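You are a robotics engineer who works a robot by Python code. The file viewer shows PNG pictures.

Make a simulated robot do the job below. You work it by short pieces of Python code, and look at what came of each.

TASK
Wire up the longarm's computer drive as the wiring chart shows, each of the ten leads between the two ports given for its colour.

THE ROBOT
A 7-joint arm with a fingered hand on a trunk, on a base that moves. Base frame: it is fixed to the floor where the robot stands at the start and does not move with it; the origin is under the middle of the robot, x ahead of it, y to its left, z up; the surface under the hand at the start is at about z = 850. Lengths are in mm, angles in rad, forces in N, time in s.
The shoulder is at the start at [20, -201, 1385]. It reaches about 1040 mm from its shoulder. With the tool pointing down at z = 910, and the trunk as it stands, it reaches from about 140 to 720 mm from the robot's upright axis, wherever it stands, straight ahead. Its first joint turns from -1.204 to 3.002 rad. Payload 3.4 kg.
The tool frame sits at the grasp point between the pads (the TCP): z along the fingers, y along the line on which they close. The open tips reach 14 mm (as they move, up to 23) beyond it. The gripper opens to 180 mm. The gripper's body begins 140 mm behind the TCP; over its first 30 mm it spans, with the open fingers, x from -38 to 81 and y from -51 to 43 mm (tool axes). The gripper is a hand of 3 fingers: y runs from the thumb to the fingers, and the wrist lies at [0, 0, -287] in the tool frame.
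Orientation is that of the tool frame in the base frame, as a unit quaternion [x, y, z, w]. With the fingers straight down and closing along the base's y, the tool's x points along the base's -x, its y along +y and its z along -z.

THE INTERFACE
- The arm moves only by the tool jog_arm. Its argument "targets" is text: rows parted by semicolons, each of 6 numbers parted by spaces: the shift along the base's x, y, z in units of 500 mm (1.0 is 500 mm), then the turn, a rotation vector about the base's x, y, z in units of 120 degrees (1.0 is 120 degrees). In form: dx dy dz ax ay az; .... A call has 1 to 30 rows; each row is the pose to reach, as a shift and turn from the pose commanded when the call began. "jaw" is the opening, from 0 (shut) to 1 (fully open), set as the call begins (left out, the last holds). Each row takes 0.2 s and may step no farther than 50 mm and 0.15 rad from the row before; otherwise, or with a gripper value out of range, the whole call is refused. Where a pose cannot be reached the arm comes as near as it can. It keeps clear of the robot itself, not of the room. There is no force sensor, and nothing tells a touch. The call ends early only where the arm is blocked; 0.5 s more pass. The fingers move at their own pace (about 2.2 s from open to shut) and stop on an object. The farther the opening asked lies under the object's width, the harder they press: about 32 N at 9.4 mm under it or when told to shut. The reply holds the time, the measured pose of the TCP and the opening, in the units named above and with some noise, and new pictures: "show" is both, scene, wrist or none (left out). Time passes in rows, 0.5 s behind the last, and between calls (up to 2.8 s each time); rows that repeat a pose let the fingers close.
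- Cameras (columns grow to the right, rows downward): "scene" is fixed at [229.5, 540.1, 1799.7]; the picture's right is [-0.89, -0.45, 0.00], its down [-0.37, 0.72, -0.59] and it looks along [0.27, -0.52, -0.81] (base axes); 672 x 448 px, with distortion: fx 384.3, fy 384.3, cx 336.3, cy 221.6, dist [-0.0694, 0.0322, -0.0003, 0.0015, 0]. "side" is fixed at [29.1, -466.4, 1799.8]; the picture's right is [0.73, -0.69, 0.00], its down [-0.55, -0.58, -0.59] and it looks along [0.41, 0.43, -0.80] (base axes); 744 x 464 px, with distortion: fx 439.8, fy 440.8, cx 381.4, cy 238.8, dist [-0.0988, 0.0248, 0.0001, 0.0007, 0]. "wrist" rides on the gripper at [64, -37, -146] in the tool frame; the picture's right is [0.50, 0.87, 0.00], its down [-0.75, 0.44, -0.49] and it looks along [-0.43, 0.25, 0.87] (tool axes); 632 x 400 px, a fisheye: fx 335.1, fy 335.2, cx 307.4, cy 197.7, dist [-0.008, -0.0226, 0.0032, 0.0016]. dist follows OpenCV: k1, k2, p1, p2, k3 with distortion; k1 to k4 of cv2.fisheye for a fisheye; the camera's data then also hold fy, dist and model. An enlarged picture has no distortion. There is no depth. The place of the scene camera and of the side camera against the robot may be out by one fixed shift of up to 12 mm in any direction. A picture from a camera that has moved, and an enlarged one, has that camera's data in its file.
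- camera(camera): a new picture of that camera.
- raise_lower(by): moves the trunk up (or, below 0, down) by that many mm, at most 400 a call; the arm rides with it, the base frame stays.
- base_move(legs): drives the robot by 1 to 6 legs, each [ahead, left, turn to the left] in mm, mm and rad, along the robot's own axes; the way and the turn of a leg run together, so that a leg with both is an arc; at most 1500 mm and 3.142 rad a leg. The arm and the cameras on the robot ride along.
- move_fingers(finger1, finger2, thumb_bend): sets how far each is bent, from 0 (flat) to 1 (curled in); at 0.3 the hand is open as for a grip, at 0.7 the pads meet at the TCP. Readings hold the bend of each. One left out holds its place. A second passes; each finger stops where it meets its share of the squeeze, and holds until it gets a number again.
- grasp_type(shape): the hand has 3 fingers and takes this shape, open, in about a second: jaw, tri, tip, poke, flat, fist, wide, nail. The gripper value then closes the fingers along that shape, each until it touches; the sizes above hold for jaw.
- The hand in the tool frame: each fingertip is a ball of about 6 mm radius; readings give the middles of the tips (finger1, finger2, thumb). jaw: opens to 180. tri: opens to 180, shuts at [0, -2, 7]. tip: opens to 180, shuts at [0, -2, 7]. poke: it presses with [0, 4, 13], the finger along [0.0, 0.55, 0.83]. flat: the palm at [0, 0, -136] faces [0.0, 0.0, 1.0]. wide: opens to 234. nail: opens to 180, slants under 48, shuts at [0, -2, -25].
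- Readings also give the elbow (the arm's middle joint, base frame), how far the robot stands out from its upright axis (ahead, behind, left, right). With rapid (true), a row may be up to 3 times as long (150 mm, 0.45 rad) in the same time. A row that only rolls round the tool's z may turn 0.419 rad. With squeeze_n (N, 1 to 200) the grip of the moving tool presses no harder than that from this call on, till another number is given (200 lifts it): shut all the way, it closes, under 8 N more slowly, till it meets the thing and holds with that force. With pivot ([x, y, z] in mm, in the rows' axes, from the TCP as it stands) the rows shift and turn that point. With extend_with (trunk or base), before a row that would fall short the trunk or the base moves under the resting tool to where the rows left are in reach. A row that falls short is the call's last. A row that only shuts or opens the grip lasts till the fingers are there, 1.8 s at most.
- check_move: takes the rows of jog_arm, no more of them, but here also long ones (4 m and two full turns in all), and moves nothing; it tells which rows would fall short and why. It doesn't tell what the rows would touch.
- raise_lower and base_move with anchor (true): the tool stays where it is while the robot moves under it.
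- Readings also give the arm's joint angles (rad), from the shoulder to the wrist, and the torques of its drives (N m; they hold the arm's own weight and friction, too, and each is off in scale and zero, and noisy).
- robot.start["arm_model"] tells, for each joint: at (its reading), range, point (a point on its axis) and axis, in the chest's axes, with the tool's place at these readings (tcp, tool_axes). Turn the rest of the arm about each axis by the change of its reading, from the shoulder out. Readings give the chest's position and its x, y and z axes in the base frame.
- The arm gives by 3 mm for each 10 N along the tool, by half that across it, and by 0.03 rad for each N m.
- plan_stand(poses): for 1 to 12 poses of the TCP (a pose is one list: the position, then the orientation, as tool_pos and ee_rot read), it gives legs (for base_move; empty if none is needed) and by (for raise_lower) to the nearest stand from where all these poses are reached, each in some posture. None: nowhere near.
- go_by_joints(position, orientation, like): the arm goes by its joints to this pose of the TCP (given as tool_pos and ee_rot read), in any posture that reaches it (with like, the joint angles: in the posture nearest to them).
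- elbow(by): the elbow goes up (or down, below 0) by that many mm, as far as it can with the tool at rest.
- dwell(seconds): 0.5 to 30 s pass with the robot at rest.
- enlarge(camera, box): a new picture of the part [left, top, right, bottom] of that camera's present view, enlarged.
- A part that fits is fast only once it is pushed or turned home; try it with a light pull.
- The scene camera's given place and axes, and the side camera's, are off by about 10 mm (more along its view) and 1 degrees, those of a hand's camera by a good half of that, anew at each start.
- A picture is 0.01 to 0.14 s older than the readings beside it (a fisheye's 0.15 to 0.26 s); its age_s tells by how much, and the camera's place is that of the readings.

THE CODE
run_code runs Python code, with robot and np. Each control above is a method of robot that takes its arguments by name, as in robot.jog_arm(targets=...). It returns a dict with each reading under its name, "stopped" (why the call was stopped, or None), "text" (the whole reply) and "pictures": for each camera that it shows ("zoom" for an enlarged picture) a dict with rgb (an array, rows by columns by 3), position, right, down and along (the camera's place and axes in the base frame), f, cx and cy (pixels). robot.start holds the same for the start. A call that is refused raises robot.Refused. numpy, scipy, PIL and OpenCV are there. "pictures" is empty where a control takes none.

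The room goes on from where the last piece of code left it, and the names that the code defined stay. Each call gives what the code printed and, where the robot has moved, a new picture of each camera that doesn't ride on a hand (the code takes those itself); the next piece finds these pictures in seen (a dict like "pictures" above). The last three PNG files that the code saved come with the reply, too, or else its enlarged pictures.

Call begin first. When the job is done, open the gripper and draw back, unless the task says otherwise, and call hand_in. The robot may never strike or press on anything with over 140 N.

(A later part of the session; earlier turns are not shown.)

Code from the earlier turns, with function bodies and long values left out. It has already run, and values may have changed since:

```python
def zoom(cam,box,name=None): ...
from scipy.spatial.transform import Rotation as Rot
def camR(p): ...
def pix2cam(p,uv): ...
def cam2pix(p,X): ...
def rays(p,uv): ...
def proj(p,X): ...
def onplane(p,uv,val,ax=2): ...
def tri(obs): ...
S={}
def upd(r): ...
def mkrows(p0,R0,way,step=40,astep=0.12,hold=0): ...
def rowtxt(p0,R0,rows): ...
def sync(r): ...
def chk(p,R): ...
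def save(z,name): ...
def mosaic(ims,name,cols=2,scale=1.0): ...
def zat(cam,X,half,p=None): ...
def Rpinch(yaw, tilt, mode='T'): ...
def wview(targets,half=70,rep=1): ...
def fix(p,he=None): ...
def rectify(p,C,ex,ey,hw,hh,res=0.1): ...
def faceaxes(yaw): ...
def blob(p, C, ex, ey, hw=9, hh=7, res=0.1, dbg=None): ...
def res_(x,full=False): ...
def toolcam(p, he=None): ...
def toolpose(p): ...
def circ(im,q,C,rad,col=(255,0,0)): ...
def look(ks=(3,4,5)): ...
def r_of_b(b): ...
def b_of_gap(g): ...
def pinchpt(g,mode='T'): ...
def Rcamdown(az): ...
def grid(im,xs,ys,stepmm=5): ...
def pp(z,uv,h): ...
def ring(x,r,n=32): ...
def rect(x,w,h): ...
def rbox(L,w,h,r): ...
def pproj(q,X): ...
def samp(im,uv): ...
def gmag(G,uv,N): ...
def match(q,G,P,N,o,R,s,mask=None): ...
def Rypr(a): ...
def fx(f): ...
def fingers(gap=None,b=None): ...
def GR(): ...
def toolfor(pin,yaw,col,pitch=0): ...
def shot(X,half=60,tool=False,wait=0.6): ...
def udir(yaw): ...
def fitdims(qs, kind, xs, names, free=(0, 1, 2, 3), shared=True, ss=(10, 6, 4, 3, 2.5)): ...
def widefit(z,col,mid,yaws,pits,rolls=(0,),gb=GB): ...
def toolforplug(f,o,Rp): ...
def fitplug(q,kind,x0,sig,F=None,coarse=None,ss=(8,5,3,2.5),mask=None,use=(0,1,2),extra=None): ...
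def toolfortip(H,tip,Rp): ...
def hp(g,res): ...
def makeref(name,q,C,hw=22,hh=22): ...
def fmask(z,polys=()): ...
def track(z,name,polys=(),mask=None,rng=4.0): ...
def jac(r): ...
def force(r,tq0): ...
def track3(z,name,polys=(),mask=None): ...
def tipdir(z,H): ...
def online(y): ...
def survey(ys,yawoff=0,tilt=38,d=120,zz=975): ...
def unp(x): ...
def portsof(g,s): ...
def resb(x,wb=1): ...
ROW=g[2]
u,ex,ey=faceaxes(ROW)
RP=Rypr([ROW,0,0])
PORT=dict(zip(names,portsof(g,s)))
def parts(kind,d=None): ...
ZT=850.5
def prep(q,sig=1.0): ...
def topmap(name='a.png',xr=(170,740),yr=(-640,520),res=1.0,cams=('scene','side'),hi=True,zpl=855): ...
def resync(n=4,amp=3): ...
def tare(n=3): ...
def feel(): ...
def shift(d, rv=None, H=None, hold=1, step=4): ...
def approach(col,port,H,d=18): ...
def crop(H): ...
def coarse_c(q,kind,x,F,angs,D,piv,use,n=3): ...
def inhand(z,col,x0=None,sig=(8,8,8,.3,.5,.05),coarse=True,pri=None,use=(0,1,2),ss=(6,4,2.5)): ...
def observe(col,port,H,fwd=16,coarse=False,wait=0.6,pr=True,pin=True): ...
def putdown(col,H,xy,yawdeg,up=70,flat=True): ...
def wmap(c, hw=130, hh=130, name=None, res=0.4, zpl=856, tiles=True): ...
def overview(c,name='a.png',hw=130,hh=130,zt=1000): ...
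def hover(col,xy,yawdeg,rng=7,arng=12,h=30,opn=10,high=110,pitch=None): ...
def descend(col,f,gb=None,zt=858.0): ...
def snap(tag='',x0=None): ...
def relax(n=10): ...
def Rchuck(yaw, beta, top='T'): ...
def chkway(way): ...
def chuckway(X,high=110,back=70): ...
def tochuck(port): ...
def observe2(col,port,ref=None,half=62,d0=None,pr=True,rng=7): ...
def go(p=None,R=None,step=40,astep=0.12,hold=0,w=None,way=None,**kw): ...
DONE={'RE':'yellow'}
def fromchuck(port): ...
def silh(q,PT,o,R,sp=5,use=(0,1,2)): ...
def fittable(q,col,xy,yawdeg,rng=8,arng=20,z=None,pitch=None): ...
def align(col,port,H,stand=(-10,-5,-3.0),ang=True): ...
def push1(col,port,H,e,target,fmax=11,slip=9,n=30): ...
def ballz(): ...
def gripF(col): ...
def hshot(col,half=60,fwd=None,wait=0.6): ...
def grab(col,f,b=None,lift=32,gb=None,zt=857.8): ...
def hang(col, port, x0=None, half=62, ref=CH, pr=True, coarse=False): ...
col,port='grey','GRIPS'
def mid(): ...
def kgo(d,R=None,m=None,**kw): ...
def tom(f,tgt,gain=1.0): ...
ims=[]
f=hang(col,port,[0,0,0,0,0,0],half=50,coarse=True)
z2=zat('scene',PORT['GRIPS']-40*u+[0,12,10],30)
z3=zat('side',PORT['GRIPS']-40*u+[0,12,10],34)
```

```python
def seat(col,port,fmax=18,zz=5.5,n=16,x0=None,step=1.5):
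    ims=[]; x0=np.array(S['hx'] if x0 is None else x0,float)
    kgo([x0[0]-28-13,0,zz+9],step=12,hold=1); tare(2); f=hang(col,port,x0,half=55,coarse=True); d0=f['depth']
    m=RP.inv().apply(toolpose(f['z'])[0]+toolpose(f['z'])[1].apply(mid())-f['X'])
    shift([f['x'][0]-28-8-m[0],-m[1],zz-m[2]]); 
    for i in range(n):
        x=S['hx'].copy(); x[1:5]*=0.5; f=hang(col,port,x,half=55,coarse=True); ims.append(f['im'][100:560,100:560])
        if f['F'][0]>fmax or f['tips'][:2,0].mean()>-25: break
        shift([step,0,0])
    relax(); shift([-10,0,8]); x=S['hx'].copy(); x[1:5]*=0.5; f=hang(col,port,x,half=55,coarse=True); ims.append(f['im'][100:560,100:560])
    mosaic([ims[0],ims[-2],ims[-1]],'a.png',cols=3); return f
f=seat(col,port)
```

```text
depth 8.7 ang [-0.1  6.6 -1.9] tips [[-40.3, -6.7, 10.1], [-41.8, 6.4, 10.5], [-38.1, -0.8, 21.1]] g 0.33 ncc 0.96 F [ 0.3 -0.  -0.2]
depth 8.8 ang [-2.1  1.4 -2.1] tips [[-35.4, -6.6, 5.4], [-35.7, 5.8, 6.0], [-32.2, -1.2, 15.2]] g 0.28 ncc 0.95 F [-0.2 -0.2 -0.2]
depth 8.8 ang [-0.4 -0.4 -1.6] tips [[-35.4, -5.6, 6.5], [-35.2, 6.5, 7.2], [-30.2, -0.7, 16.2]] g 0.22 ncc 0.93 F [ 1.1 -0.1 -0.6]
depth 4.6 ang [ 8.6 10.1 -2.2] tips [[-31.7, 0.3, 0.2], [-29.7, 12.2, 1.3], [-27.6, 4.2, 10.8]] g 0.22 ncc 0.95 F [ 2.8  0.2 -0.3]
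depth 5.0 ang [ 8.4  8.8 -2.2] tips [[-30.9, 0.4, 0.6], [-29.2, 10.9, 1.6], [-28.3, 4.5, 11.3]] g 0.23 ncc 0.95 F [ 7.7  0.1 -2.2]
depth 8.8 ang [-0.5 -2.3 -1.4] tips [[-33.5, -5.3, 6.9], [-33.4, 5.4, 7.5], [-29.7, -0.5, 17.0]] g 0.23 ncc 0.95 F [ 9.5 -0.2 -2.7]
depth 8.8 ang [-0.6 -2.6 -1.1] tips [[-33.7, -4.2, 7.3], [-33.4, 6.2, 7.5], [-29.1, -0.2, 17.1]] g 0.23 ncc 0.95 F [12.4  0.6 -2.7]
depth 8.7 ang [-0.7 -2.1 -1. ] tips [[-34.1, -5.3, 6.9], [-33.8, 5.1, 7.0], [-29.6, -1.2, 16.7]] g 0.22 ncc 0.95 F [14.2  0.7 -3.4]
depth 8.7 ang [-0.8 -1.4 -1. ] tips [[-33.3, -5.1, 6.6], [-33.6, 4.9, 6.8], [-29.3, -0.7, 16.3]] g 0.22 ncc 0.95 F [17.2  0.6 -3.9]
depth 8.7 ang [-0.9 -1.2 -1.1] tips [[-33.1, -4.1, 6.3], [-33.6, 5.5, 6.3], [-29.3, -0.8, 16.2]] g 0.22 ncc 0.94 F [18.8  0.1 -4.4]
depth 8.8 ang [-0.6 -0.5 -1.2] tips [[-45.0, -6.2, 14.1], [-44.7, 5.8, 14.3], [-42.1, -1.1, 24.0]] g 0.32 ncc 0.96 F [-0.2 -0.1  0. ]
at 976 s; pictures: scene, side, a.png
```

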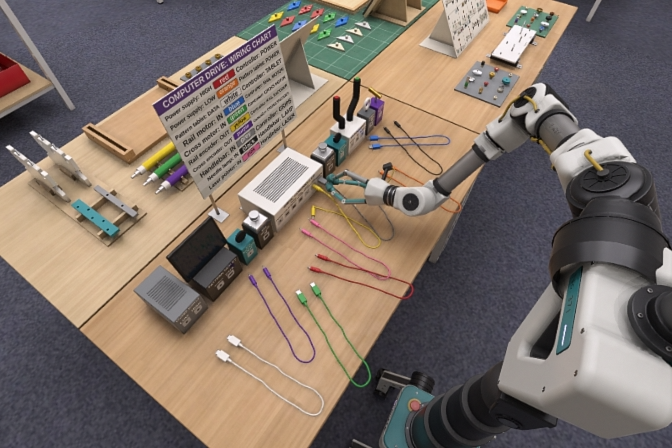

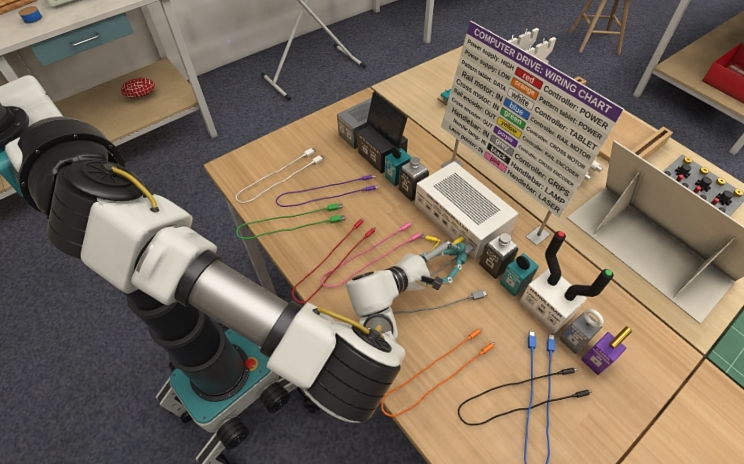

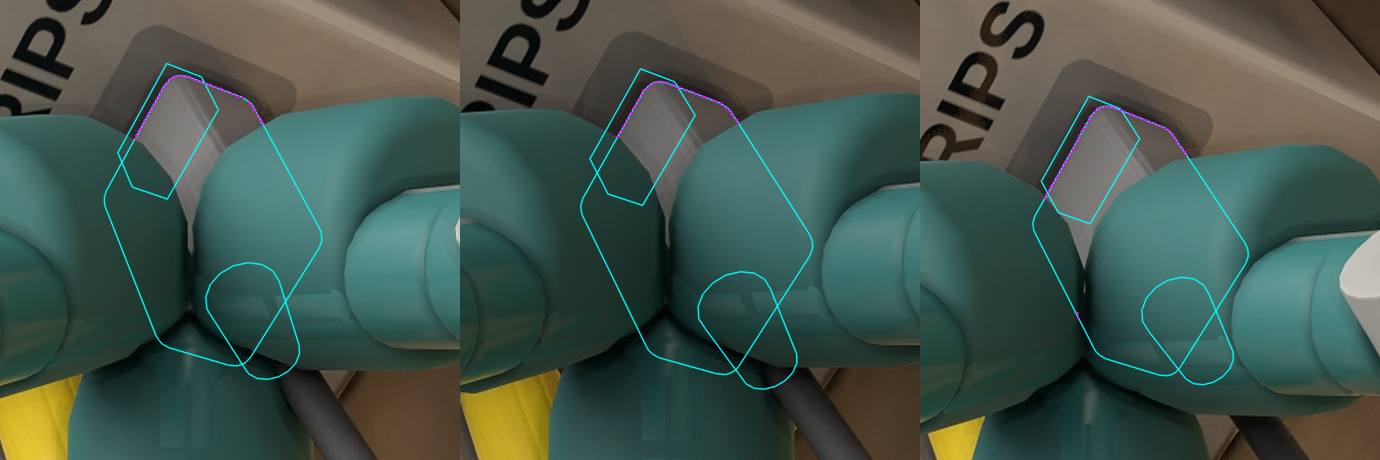

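```python
shift([-15,0,50],step=12)
def Rpinch(yaw,tilt,mode='T'):
    u=np.array([np.cos(yaw),np.sin(yaw),0]); up=np.array([0,0,1.])
    z=np.sin(tilt)*u-np.cos(tilt)*up; f=np.cos(tilt)*u+np.sin(tilt)*up
    R=Rot.from_matrix(np.array([np.cross(f,z),f,z]).T)
    if mode=='F': R=R*Rot.from_rotvec([0,0,-np.radians(120)])
    if mode=='C': R=R*Rot.from_rotvec([0,0,-np.radians(60)])
    if mode=='K': R=R*Rot.from_rotvec([0,0,np.pi])
    return R
import time; t0=time.time()
by=S['last']['robot x, y, heading'][1]
for yaw in (-35,-20,-6,10,33):
    print('yaw',yaw)
    for x in (470,550,630,690):
        s=''
        for ry in range(-100,-901,-50):
            R=Rpinch(np.radians(yaw),np.radians(60),'K')
            t=chkway([([x,by+ry,950],R),([x,by+ry,862],R)]); s+='#' if t.startswith('every') else '.'
        print('  x',x,s)
print(time.time()-t0, list(range(-100,-901,-50)))
```

```text
yaw -35
  x 470 #################
  x 550 #################
  x 630 ################.
  x 690 ###############..
yaw -20
  x 470 #################
  x 550 ################.
  x 630 ###############..
  x 690 ##############...
yaw -6
  x 470 ################.
  x 550 ###############..
  x 630 ##############...
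  x 690 #############....
yaw 10
  x 470 ##############...
  x 550 #############....
  x 630 #############....
  x 690 ############.....
yaw 33
  x 470 ############.....
  x 550 ###########......
  x 630 ##########.......
  x 690 #########........
123.70221781730652 [-100, -150, -200, -250, -300, -350, -400, -450, -500, -550, -600, -650, -700, -750, -800, -850, -900]
at 978 s; pictures: scene, side
```

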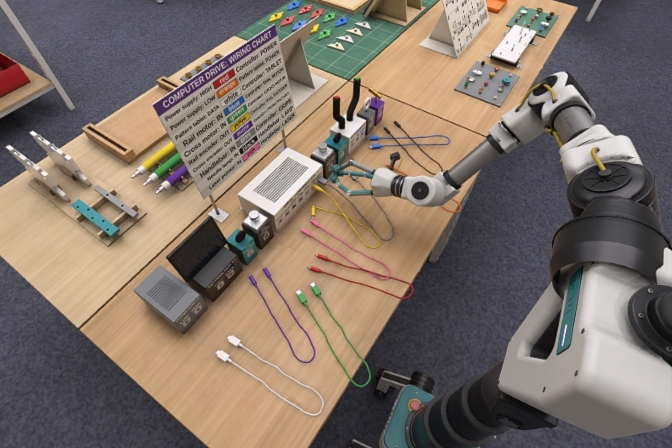

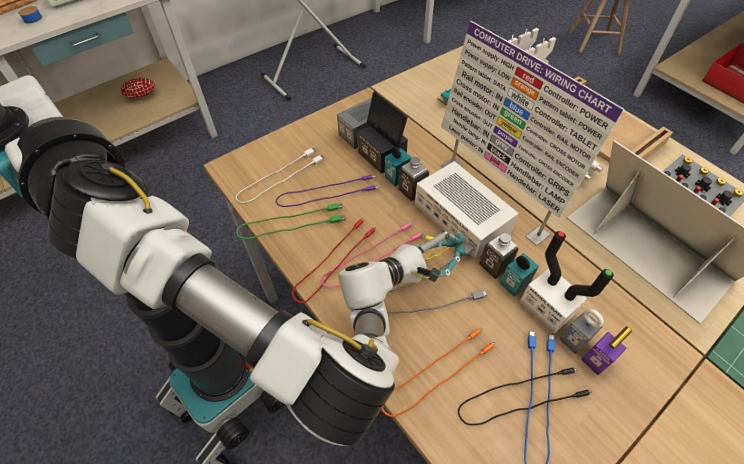

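```python
MODE='K'; TILT=np.radians(60); S['gw']=7.0; GB=34.3; RK=Rpinch(ROW,TILT,'K')
def f3(b12=None,bt=None):
    kw={}
    if b12 is not None: kw.update(finger1=float(b12),finger2=float(b12))
    if bt is not None: kw['thumb_bend']=float(bt)
    return upd(robot.move_fingers(**kw))
def khover(col,xy,yawdeg,rng=7,arng=12,h=28,high=80,pitch=None):
    yaw=np.radians(yawdeg); o=np.array([xy[0],xy[1],ZT+6]); P,R=toolfor(o-GB*udir(yaw)+[0,0,high],yaw,col)
    way=[(np.r_[S['p'][:2],max(S['p'][2],P[2])],S['R']),(P,R)]; t=chkway(way+[(P-[0,0,high],R)])
    if not t.startswith('every'): print(t); raise Exception('reach')
    go(way=way); f3(0.56,0.56)
    go(P+[0,0,h+8-high],R,step=20,hold=1); d=resync()
    p,z=shot(o-12*udir(yaw),64); f=fittable(fix(z),col,xy,yawdeg,rng=rng,arng=arng,pitch=pitch); print('hover',fx(f),'sync',d,'elbow',S['last']['elbow'])
    f['full']=p; f['pitch']=pitch; return f
col,port='grey','IN'
f=khover(col,(579.6,-249.6),-20); mosaic([f['im'],f['full']],'a.png')
```

```text
hover [ 584.77 -254.7   856.02] ypr [-30.21   0.2    0.02] good 0.92 rms 0.39 sync [-0.77 -0.36 -0.09] elbow [104.6, -309.3, 1295.7]
at 985 s; pictures: scene, side, a.png
```

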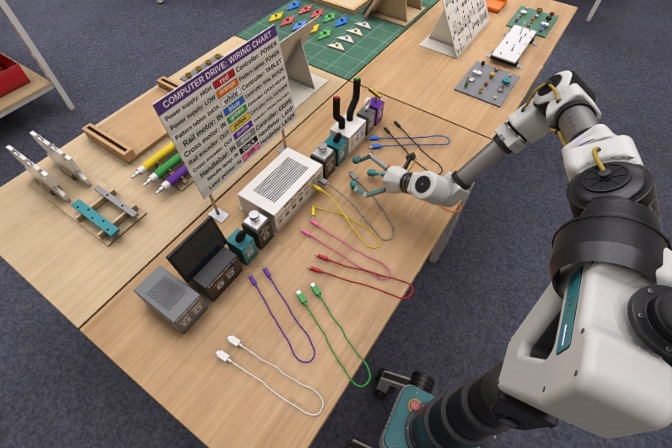

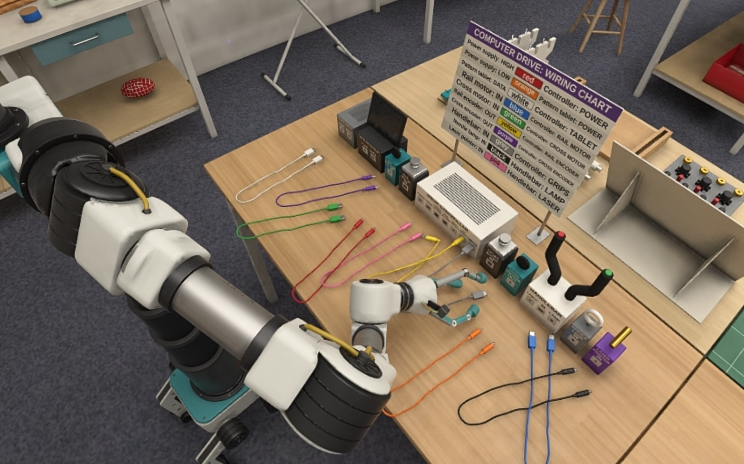

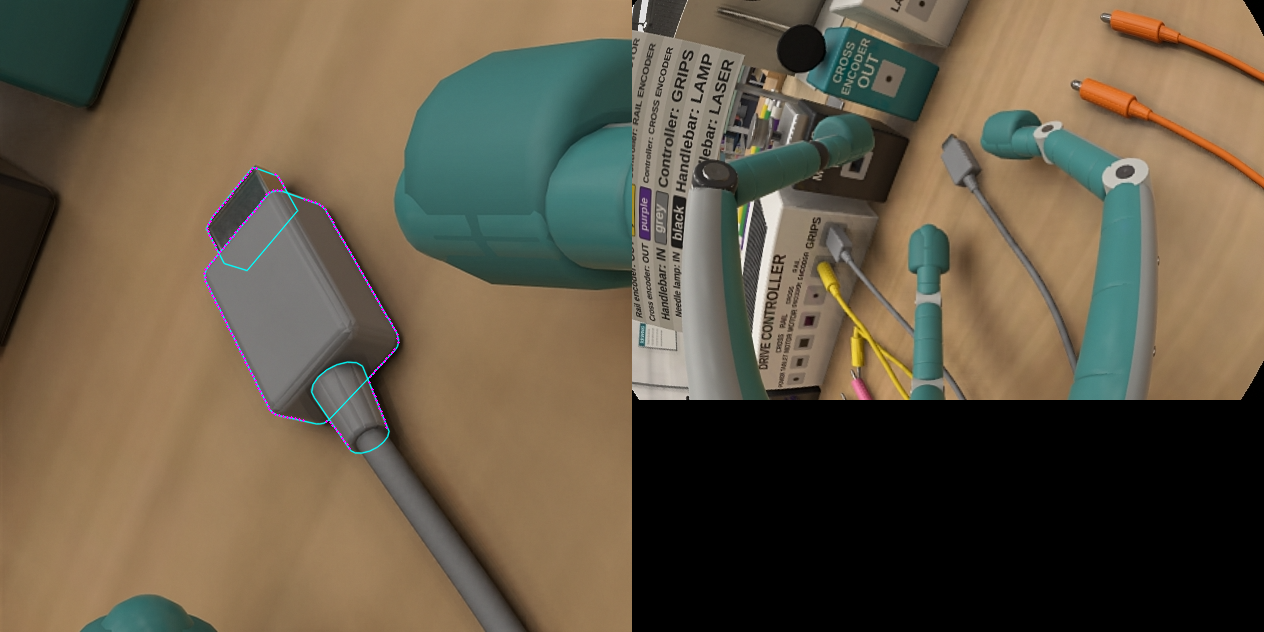

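```python
def tipsin(f,z):
    tp,tR=toolpose(z); return np.array([f['R'].inv().apply(tp+tR.apply(t)-f['o']) for t in S['last']['fingertips']])
def kdown(col,f,gb=None,b0=0.668,press=2.0,bt=0.58):
    gb=gb or GB; yaw=f['x'][3]; pin=f['o']+f['R'].apply([-gb,0,0]); pin[2]=ZT+6.3
    f3(b0,bt); m=pinchpt(2*(0.866*r_of_b(b0)-6)); R=Rpinch(yaw,TILT,'K'); P=pin-R.apply(m)-0.9*udir(yaw)
    go(P+[0,0,22],R,step=10); go(P+[0,0,7],R,step=6,hold=1); tare(2)
    p,z=hshot(col); f0=fittable(fix(z),col,f['o'][:2],np.degrees(yaw),rng=3,arng=4,z=f['o'][2],pitch=None if f.get('pitch') is None else [np.degrees(f['x'][4])])
    if f0['good']>0.35:
        tp,tR=toolpose(z); d=f0['o']+f0['R'].apply([-gb-0.9,0,0])-(tp+tR.apply(m)); d[2]=0
        if np.linalg.norm(d)<5: P=P+0.8*d
    else: f0=f
    print('low',fx(f0),np.round(tipsin(f0,z),1).tolist())
    go(P+[0,0,2],R,step=5,hold=1)
    for i in range(6):
        go(S['p']+[0,0,-1],hold=1); F=feel(); print(np.round(ballz()-ZT,1),np.round(F,1))
        if F[2]<-press: break
    p,z=hshot(col); f1=fittable(fix(z),col,f0['o'][:2],np.degrees(yaw),rng=2,arng=4,z=f['o'][2]); print('down',fx(f1),np.round(tipsin(f1,z),1).tolist())
    return f1
f1=kdown(col,f); save(f1['im'],'a.png')
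```

```text
low [ 586.32 -254.91  856.03] ypr [-30.39   0.15   0.01] good 0.66 rms 0.45 [[-36.0, -13.2, 7.6], [-36.0, 14.5, 8.0], [-13.1, 0.8, 44.7]]
[7.  6.5] [-0.5  0.2 -0.1]
[5.4 5.2] [ 0.7 -0.4 -4.3]
down [ 584.65 -254.67  856.02] ypr [-30.25   0.22   0.02] good 0.74 rms 0.31 [[-34.8, -11.3, 1.0], [-34.5, 14.2, 2.1], [-11.3, 0.9, 38.7]]
at 992 s; pictures: scene, side, a.png
```

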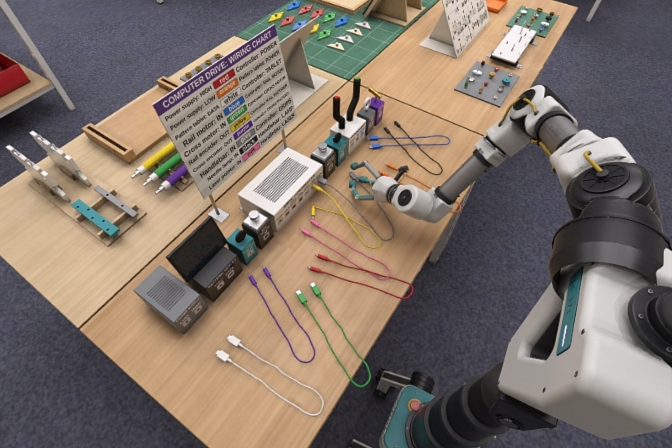

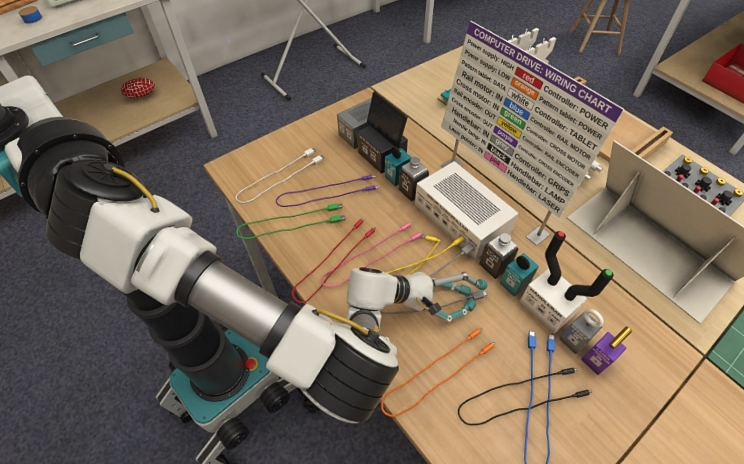

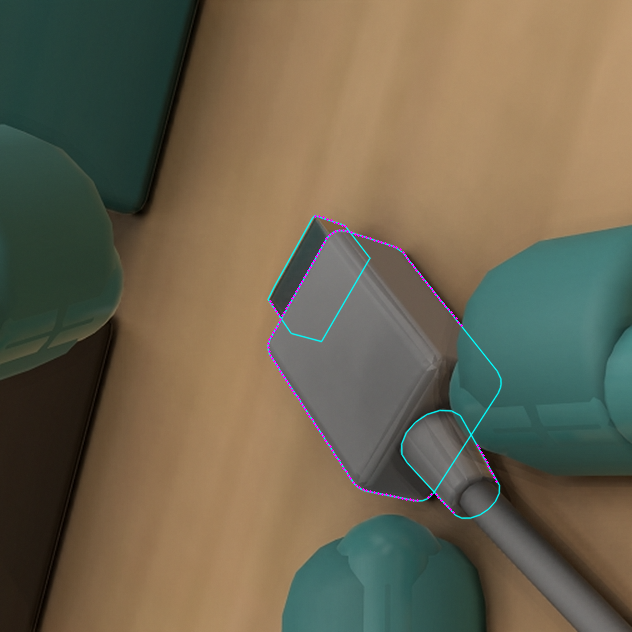

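```python
ims=[]
PRI0=(0,-2.0,0.6,1.5)
f3(0.697); robot.dwell(seconds=0.6)
h=snap('closed',[GB,0,-2,0,0,0])
go(S['p']+[0,0,6],step=2); h=snap('6',h['x'])
go(S['p']+[0,0,26],step=6,hold=2); h=snap('32',h['x']); print(np.round(tipsin(dict(o=toolpose(ims and hshot(col)[1])[0]*0,R=Rot.identity()),hshot(col)[1]),1))
mosaic(ims,'a.png',cols=3,scale=0.8)
```

```text
closed [39.94 -0.76 -2.38] ypr [ 0.13  1.12 -0.06] good 0.64 rms 0.37 [-0.8 -1.6] [[7.2, 0.2, 8.0], [-5.4, 1.1, 9.1]] [0.7, 0.7] [ 0.2  0.  -0. ]
6 [35.2  -2.82 -5.02] ypr [ 0.66  1.71 -0.05] good 0.49 rms 0.36 [-3.2 -4. ] [[7.8, 3.6, 7.3], [-7.9, 4.9, 8.2]] [0.69, 0.69] [-0.   0.   0.2]
32 [ 44.02   2.52 -12.04] ypr [ 2.94 13.78 -0.25] good 0.10 rms 0.50 [ 0.3 -1.2] [[7.8, 3.6, 7.3], [-7.9, 4.9, 8.2]] [0.69, 0.69] [-0.4  0.2  0.4]
[[ 553.1 -243.9  891.7]
 [ 561.  -230.3  890.2]
 [ 575.2 -247.4  925.2]]
at 999 s; pictures: scene, side, a.png
```

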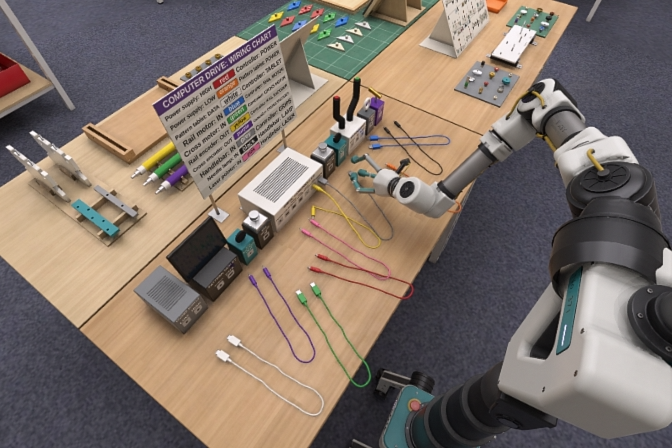

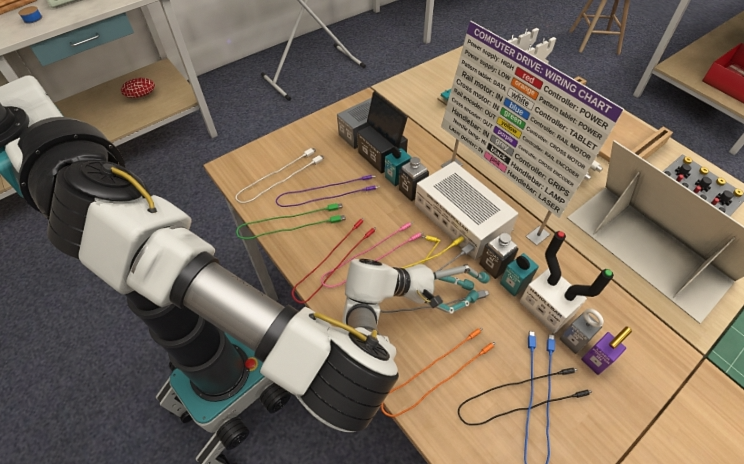

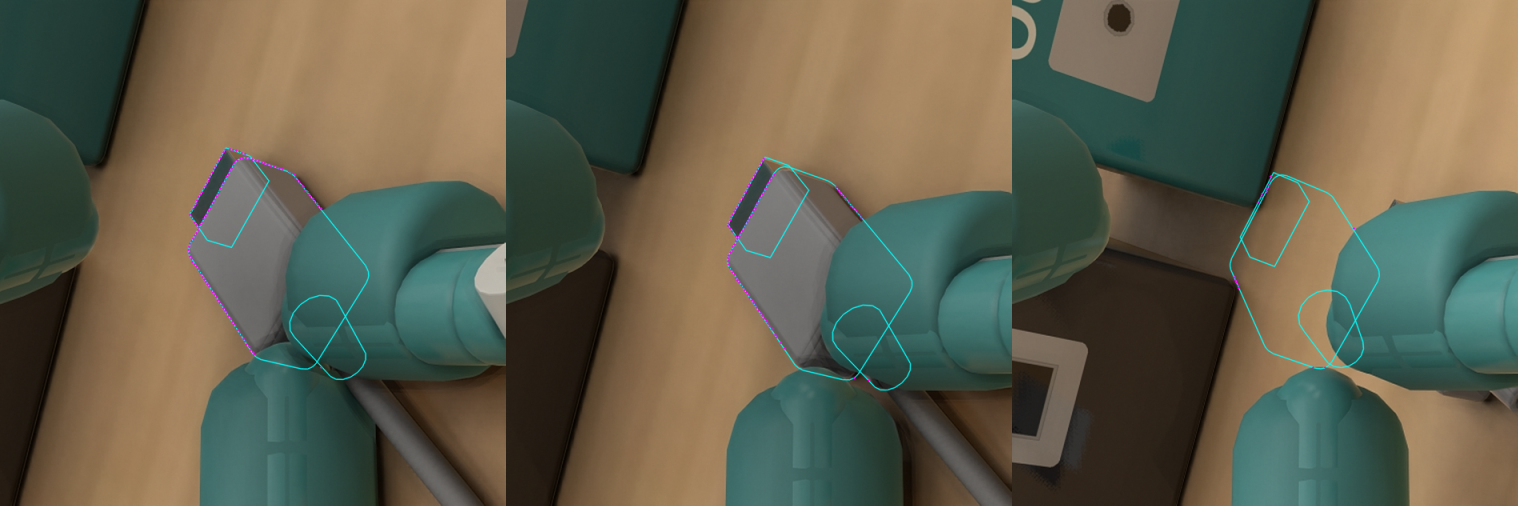

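```python
f3(0.56,0.56); p,z=shot(f1['o']-12*udir(f1['x'][3]),64); f=fittable(fix(z),col,f1['o'][:2],np.degrees(f1['x'][3]),rng=5,arng=8); print(fx(f)); f['pitch']=None
def kdown(col,f,gb=None,b0=0.672,press=8.0,bt=0.58):
    gb=gb or GB; yaw=f['x'][3]; pin=f['o']+f['R'].apply([-gb,0,0]); pin[2]=ZT+6.8
    f3(b0,bt); m=pinchpt(2*(0.866*r_of_b(b0)-6)); R=Rpinch(yaw,TILT,'K'); P=pin-R.apply(m)-1.5*udir(yaw)
    go(P+[0,0,20],R,step=10); go(P+[0,0,5],R,step=6,hold=1); tare(2)
    p,z=hshot(col); f0=fittable(fix(z),col,f['o'][:2],np.degrees(yaw),rng=3,arng=4,z=f['o'][2],pitch=None if f.get('pitch') is None else [np.degrees(f['x'][4])])
    if f0['good']>0.35:
        tp,tR=toolpose(z); d=f0['o']+f0['R'].apply([-gb-1.5,0,0])-(tp+tR.apply(m)); d[2]=0
        if np.linalg.norm(d)<5: P=P+0.6*d
    else: f0=f
    print('low',fx(f0),np.round(tipsin(f0,z),1).tolist())
    go(P+[0,0,1],R,step=5,hold=1)
    for i in range(9):
        go(S['p']+[0,0,-1],hold=1); F=feel(); print(np.round(ballz()-ZT,1),np.round(F,1),S['last']['fingertips'][:2])
        if F[2]<-press: break
    p,z=hshot(col); f1=fittable(fix(z),col,f0['o'][:2],np.degrees(yaw),rng=2,arng=4,z=f['o'][2]); print('down',fx(f1),np.round(tipsin(f1,z),1).tolist())
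    return f1
f1=kdown(col,f); ims=[f1['im']]
f3(0.697); robot.dwell(seconds=0.6)
h=snap('closed',[GB,0,-2,0,0,0])
go(S['p']+[0,0,8],step=2); h=snap('8',h['x'])
go(S['p']+[0,0,26],step=6,hold=2); h=snap('34',h['x'])
mosaic(ims,'a.png',cols=2,scale=0.8)
```

```text
[ 590.16 -257.26  856.02] ypr [-29.51   0.23  -0.01] good 0.94 rms 0.42
low [ 587.47 -256.46  856.01] ypr [-29.65   0.23   0.  ] good 0.55 rms 0.41 [[-33.6, -9.9, 4.7], [-35.3, 13.8, 4.9], [-11.8, 1.5, 41.9]]
[7.6 7.3] [-0.4 -0.2 -1.2] [[11.5, 6.3, 5.5], [-10.9, 5.9, 6.7]]
[5.6 5.7] [ 0.9 -0.2 -4.1] [[11.4, 5.7, 8.4], [-13.4, 6.8, 6.3]]
[4.6 5.6] [ 1.8 -0.7 -5.3] [[11.4, 5.7, 8.4], [-12.8, 5.4, 6.9]]
[4.6 4.6] [ 2.1 -1.  -5.9] [[10.7, 4.9, 7.9], [-12.8, 5.4, 6.9]]
[4.3 4.4] [ 0.7 -2.4 -7.9] [[11.9, 4.9, 6.5], [-8.2, 4.8, 6.5]]
[4.2 4.4] [-0.2 -1.4 -7.1] [[11.4, 2.9, 8.2], [-15.5, 3.5, 6.7]]
[1.1 2.2] [  0.   -1.1 -11.1] [[11.1, 6.2, 6.6], [-6.7, 5.4, 5.8]]
down [ 589.24 -258.68  856.01] ypr [-27.48   0.2   -0.  ] good 0.57 rms 0.44 [[-34.7, -7.7, 1.2], [-34.6, 10.2, 0.6], [-11.9, 0.8, 36.5]]
closed [38.29 -0.36 -0.37] ypr [ 0.42 -0.5  -0.14] good 0.71 rms 0.39 [-0.6 -0.7] [[7.4, 4.3, 8.0], [-6.9, 4.7, 7.9]] [0.69, 0.69] [ 0.4 -2.2 -9.3]
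8 [35.76 -0.38 -3.98] ypr [0.61 1.65 0.41] good 0.60 rms 0.38 [-0.8 -3. ] [[7.1, 3.9, 6.9], [-8.0, 3.7, 6.3]] [0.69, 0.69] [-0.5  0.3  0.2]
34 [ 44.31   3.3  -11.47] ypr [ 3.98 12.93 -0.64] good 0.09 rms 0.50 [ 0.2 -1.3] [[7.1, 3.9, 6.9], [-8.0, 3.7, 6.3]] [0.69, 0.69] [-0.1  0.3  0.1]
at 1019 s; pictures: scene, side, a.png
```

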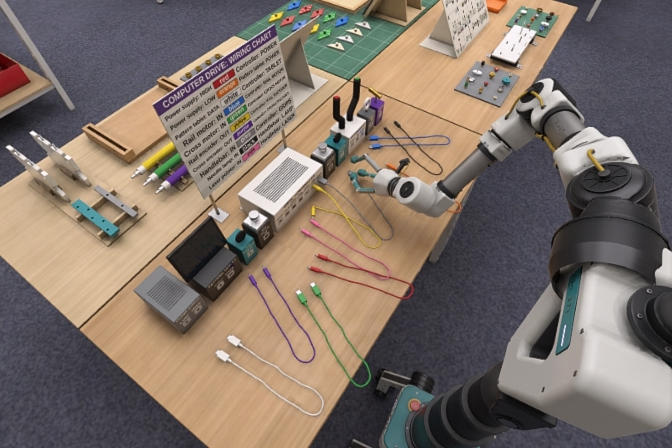

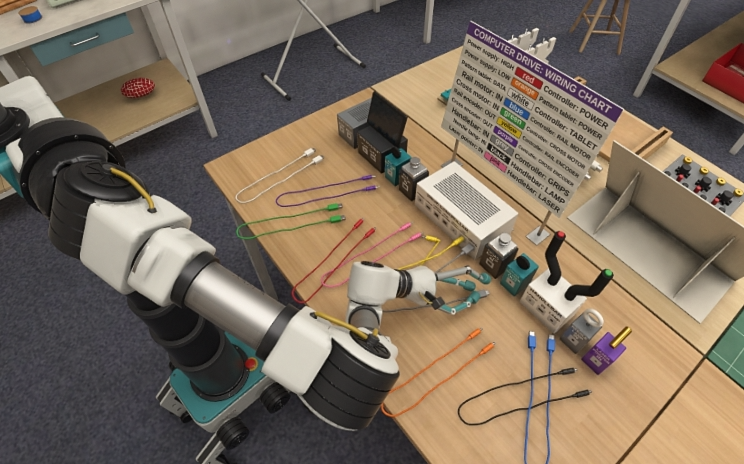

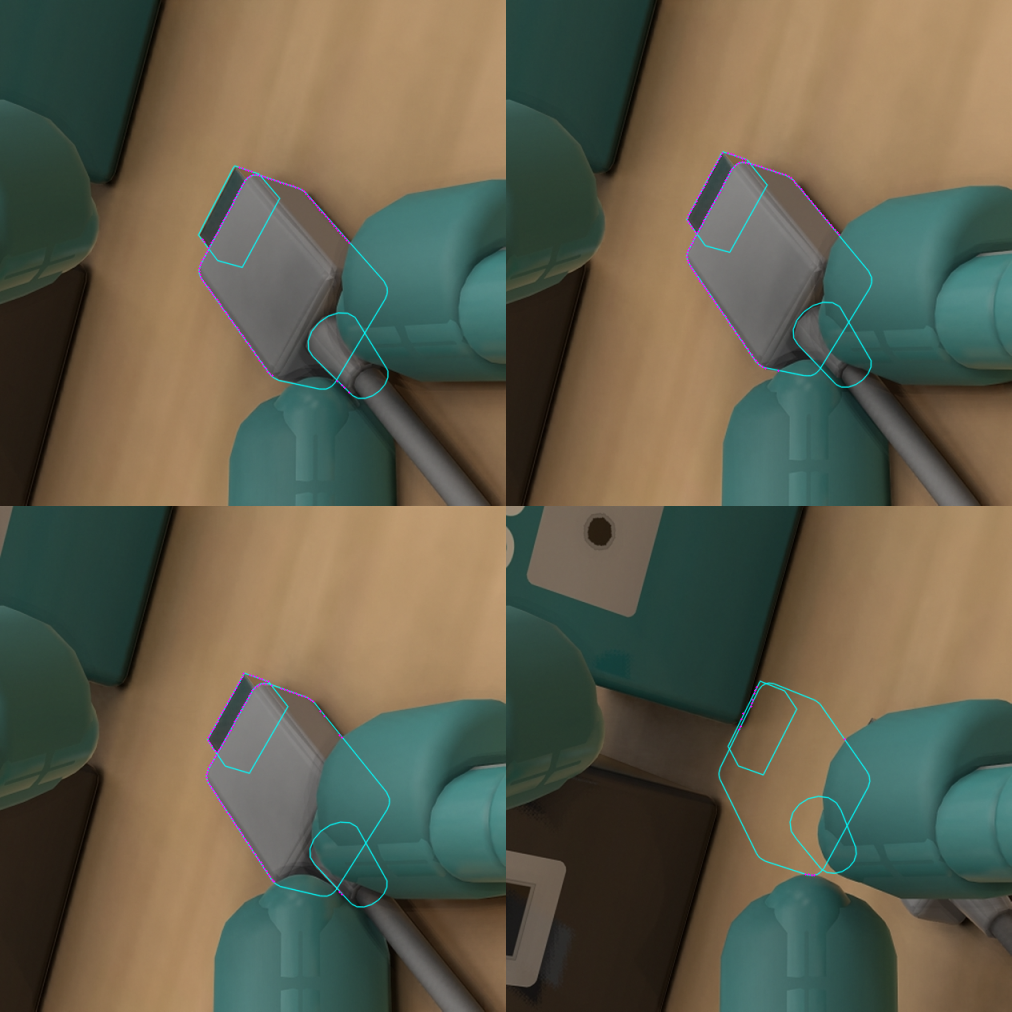

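```python
S['gw']=None; GB=22.0; PRI0=(0,-1.5,0.6,2.0)
f3(0.56,0.56); p,z=shot(f1['o']-10*udir(f1['x'][3]),64); f=fittable(fix(z),col,f1['o'][:2]+3*udir(f1['x'][3])[:2],np.degrees(f1['x'][3]),rng=6,arng=8); print(fx(f)); f['pitch']=None
GB=23.0
f1=kdown(col,f,b0=0.638,press=5,bt=0.615); ims=[f1['im']]
go(hold=1,squeeze_n=14)
f3(0.74); robot.dwell(seconds=0.6)
h=snap('closed',[GB,0,-2,0,0,0])
go(S['p']+[0,0,8],step=2); h=snap('8',h['x'])
go(S['p']+[0,0,26],step=6,hold=2); h=snap('34',h['x'])
mosaic(ims,'a.png',cols=2,scale=0.8)
```

```text
[ 589.54 -257.4   856.02] ypr [-29.5    0.2   -0.01] good 0.77 rms 0.49
low [ 590.31 -256.54  856.01] ypr [-29.37   0.31  -0.01] good 0.70 rms 0.43 [[-25.2, -19.6, 5.5], [-25.1, 20.5, 4.5], [-6.7, 1.0, 37.7]]
[6.4 5.7] [-0.4 -0.6 -1.1] [[18.7, 10.3, 7.5], [-17.6, 11.5, 6.8]]
[5.9 5.5] [ 0.1 -0.7 -3.8] [[19.7, 9.4, 8.2], [-18.4, 10.2, 7.6]]
[4.9 5.7] [-0.1 -0.1 -4.3] [[19.7, 9.4, 8.2], [-19.3, 9.1, 7.1]]
[3.9 4.7] [ 0.6 -0.3 -4.8] [[19.7, 9.4, 8.2], [-19.3, 9.1, 7.1]]
[2.9 3.7] [ 1.4 -1.2 -6.7] [[20.0, 9.9, 7.3], [-19.3, 9.1, 7.1]]
down [ 590.52 -258.    856.01] ypr [-29.36   0.27  -0.03] good 0.87 rms 0.39 [[-25.3, -20.3, 0.6], [-25.2, 18.5, 2.1], [-7.1, 0.0, 31.9]]
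closed [26.56  0.94 -0.07] ypr [1.42 0.87 1.39] good 0.57 rms 0.61 [0.3 0.3] [[13.7, 6.2, 6.7], [-12.5, 6.0, 4.7]] [0.67, 0.67] [-0.4  0.  -0.2]
8 [26.08  0.64  0.13] ypr [0.88 0.71 1.94] good 0.65 rms 0.54 [0.2 0.5] [[13.7, 6.2, 6.7], [-12.5, 6.0, 4.7]] [0.66, 0.67] [-0.9  0.2  0.4]
34 [26.3   0.63  0.39] ypr [ 0.47 -0.5   1.15] good 0.59 rms 0.49 [0.4 0.2] [[13.7, 6.2, 6.7], [-12.5, 6.0, 4.7]] [0.66, 0.67] [0.3 0.3 0. ]
at 1037 s; pictures: scene, side, a.png
```

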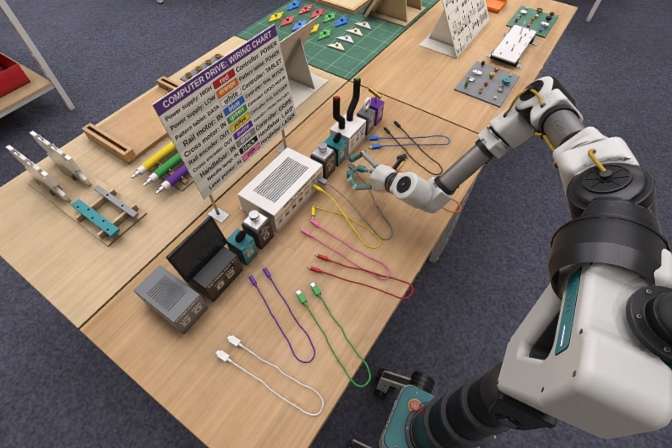

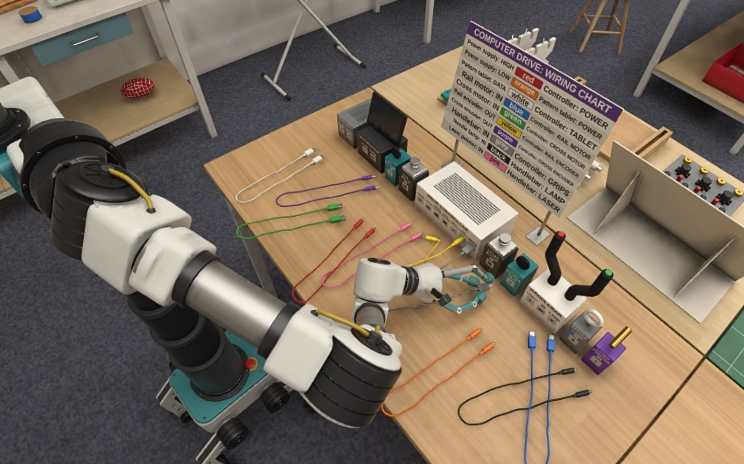

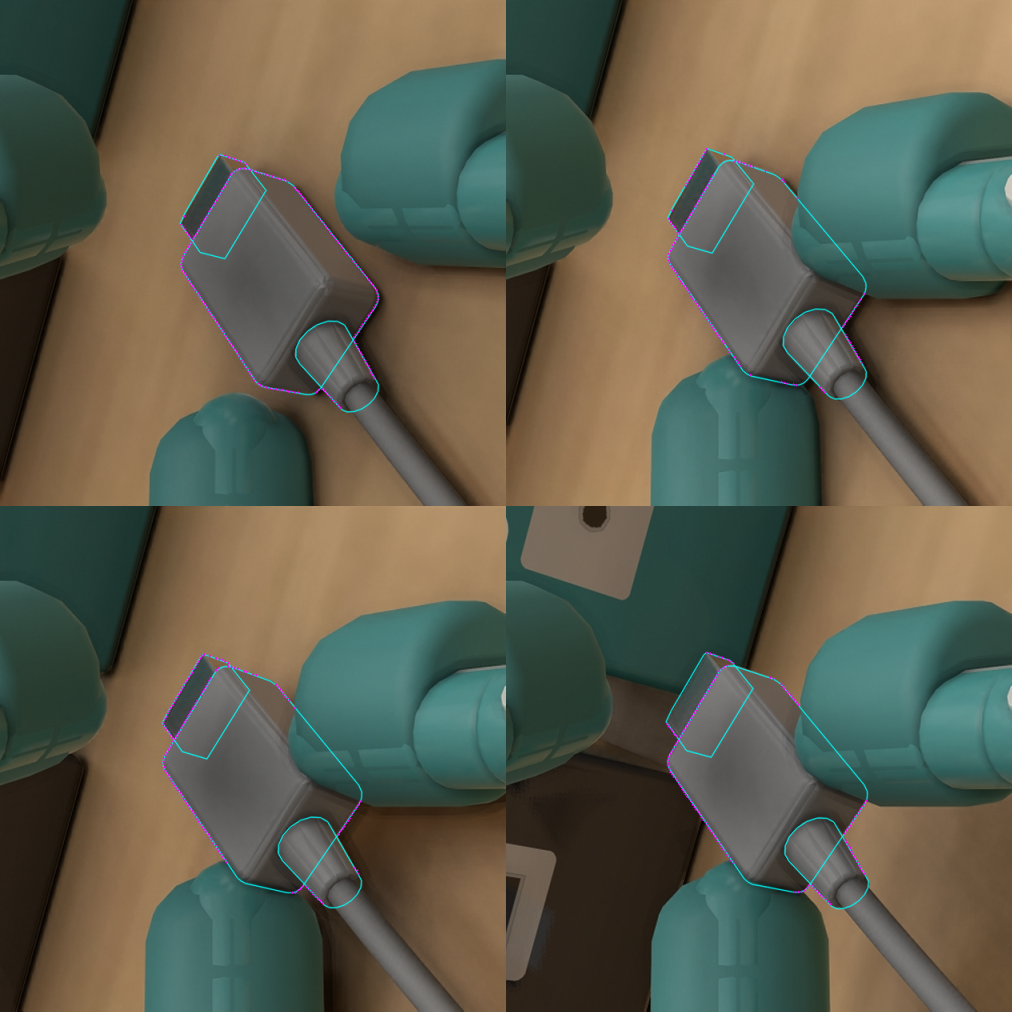

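```python
GB=26.0; PRI0=(0.3,0.2,0.5,1.5); H=h; H['pri']=PRI0
P,R=approach(col,port,H,d=20); print(chkway([(P+[-10,0,6],R),(P,R),(P+25*u,R)]))
go(S['p']-12*u+[0,0,8],step=10); go(P-10*u+[0,0,6],R,step=15,astep=0.06); go(P,R,step=6,hold=1); print(resync()); tare()
H,e,a=align(col,port,H); print(np.degrees(H['x'][3:]), np.degrees((RP.inv()*S['R']*H['R']).as_euler('ZYX')))
save(H['im'],'a.png')
```

```text
every row is in reach
[0.55 0.63 0.55]
e [-20.28   0.91   1.42] ang [ 0.  -0.   2.4] hand 25.7 [0.2 1. ] [ 0.2 -0.5] g 0.63 ncc 0.96 F [-0.2  0.   0.1]
e [-9.51  0.21 -0.67] ang [0.1 0.9 2.7] hand 25.6 [0.  1.3] [0.3 0.4] g 0.72 ncc 0.97 F [0.1 0.1 0.2]
e [-5.17 -0.03 -0.02] ang [-0.1  0.6  2.5] hand 25.8 [0.1 1.2] [0.1 0.2] g 0.71 ncc 0.97 F [ 1.5 -0.1 -1.1]
e [-3.22 -0.33  0.32] ang [0.  1.  2.6] hand 25.8 [0.1 1.2] [0.1 0.5] g 0.68 ncc 0.95 F [ 1.5  0.  -0.7]
[0.09 0.46 2.5 ] [0.   0.95 2.72]
at 1051 s; pictures: scene, side, a.png
```

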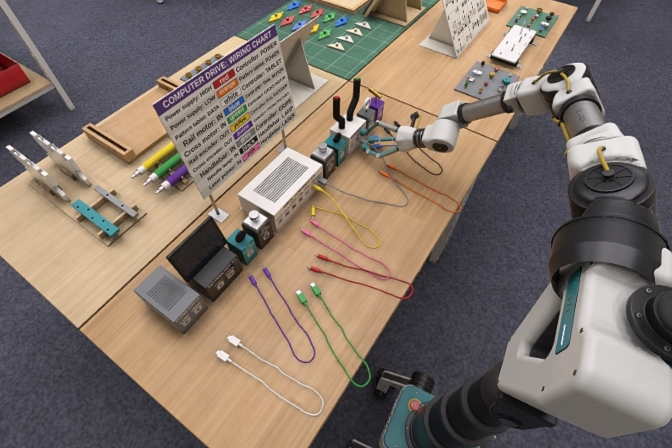

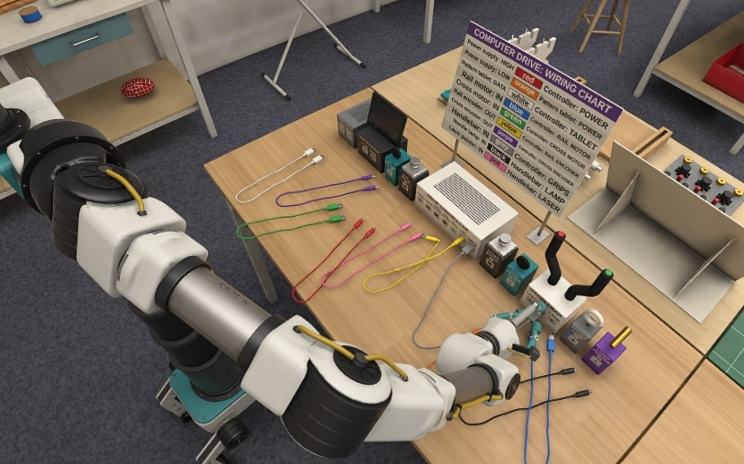

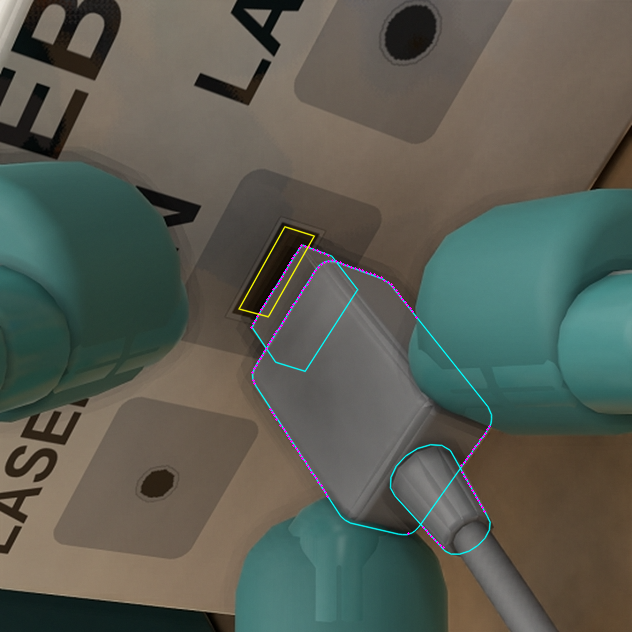

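```python
shift([0,0.3,-0.3],np.radians([-3,0,0]),H); tare(2); H,e,a=observe(col,port,H); ims=[]
for i in range(9):
    free=e[0]<-0.8
    shift([1.0,-0.6*e[1]*free,-0.6*e[2]*free]); H,e,a=observe(col,port,H,pin=e[0]<-1.5); ims.append(crop(H))
    if H['F'][0]>3.3 and e[0]>0.5: break
print(S['last']['fingertips'],S['last']['bend']); save(H['im'],'a.png')
```

```text
e [-2.75  0.51 -1.17] ang [ 0.1  1.1 -0.2] hand 25.8 [0.1 1.2] [0.2 0.8] g 0.67 ncc 0.97 F [ 0.5  0.  -0.3]
e [-1.27 -0.06  0.09] ang [ 0.1  1.2 -0.1] hand 25.8 [0.1 1.2] [0.1 0.7] g 0.69 ncc 0.97 F [ 0.2 -0.2 -0. ]
e [-0.47  0.05  0.17] ang [-0.   1.  -0.2] hand 25.8 [0.1 1.2] [0.1 0.6] g 0.65 ncc 0.97 F [-0.1 -0.3  0.3]
e [-0.21 -0.35  0.29] ang [-0.1  1.  -0.3] hand 25.8 [0.1 1.2] [0.  0.5] g 0.65 ncc 0.98 F [ 1.5 -0.2 -0.9]
e [ 0.37 -0.18 -0.25] ang [-0.2  2.  -0.3] hand 25.5 [0.1 1.2] [-0.   1.5] g 0.63 ncc 0.95 F [ 1.2 -0.2 -0.2]
e [ 0.88 -0.18 -0.12] ang [ 0.8  2.4 -0.2] hand 24.9 [-0.   1.2] [1.  1.8] g 0.67 ncc 0.98 F [ 3.2 -0.4 -1.1]
e [ 1.03 -0.28  0.  ] ang [-0.1  1.8  0.2] hand 24.6 [-0.2  1.1] [0.1 1.2] g 0.63 ncc 0.98 F [ 2.9 -0.6 -0.4]
e [ 1.48 -0.27 -0.05] ang [1.1 2.4 0. ] hand 24.2 [-0.2  1.1] [1.2 1.9] g 0.68 ncc 0.98 F [ 4.7 -0.2 -1.6]
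[[13.1, 7.4, 7.0], [-12.4, 7.7, 4.9], [-0.4, -26.3, 7.8]] [0.66, 0.67, 0.61]
at 1061 s; pictures: scene, side, a.png
```

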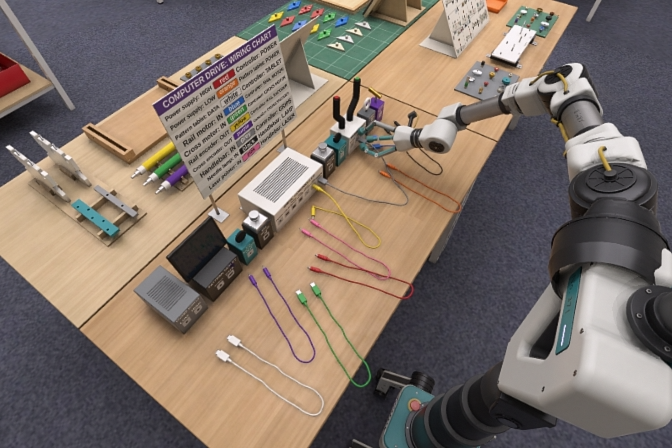

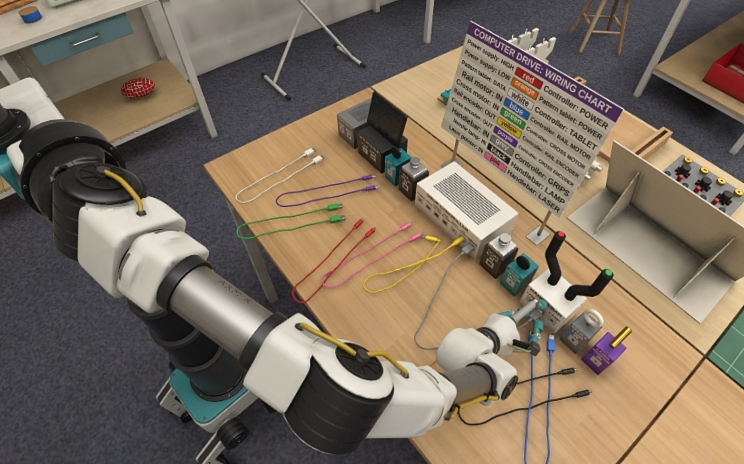

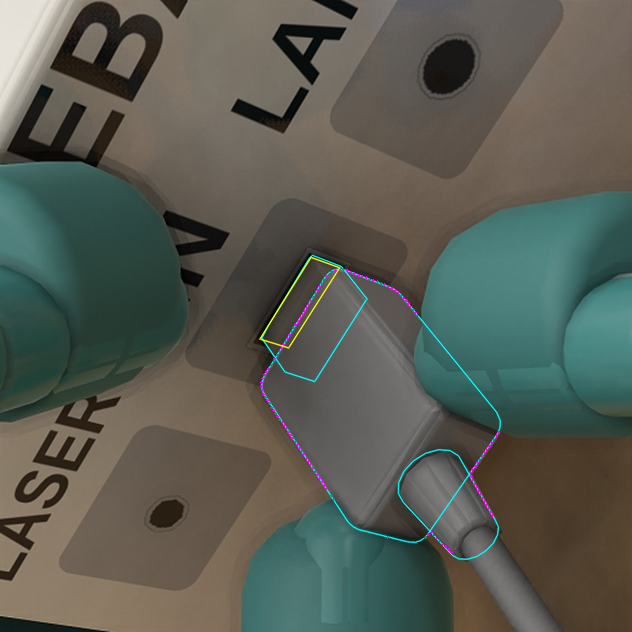

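```python
ims=[]; H['pri']=(0.0,1.2,0.4,4.0)
for sq in (19,24):
    go(S['p']+RP.apply([0,0,-1.0]),hold=2,squeeze_n=sq); H,e,a=observe(col,port,H,pin=False,coarse=True); ims.append(H['im']); print(sq,S['last']['fingertips'][:2],S['last']['bend'])
mosaic(ims,'a.png')
```

```text
e [ 1.68 -0.26 -0.19] ang [ 0.9 -0.2 -0.1] hand 24.5 [-0.1  0.9] [ 0.9 -0.8] g 0.64 ncc 0.98 F [ 4.7 -0.2 -1.4]
19 [[13.1, 7.4, 7.0], [-12.4, 7.7, 4.9]] [0.66, 0.67, 0.61]
e [ 1.72 -0.28 -0.15] ang [ 0.6 -1.5 -0. ] hand 24.5 [-0.1  0.9] [ 0.6 -2. ] g 0.66 ncc 0.97 F [ 4.4 -0.1 -1.4]
24 [[13.1, 7.4, 7.0], [-12.4, 7.7, 4.9]] [0.66, 0.67, 0.61]
at 1064 s; pictures: scene, side, a.png
```

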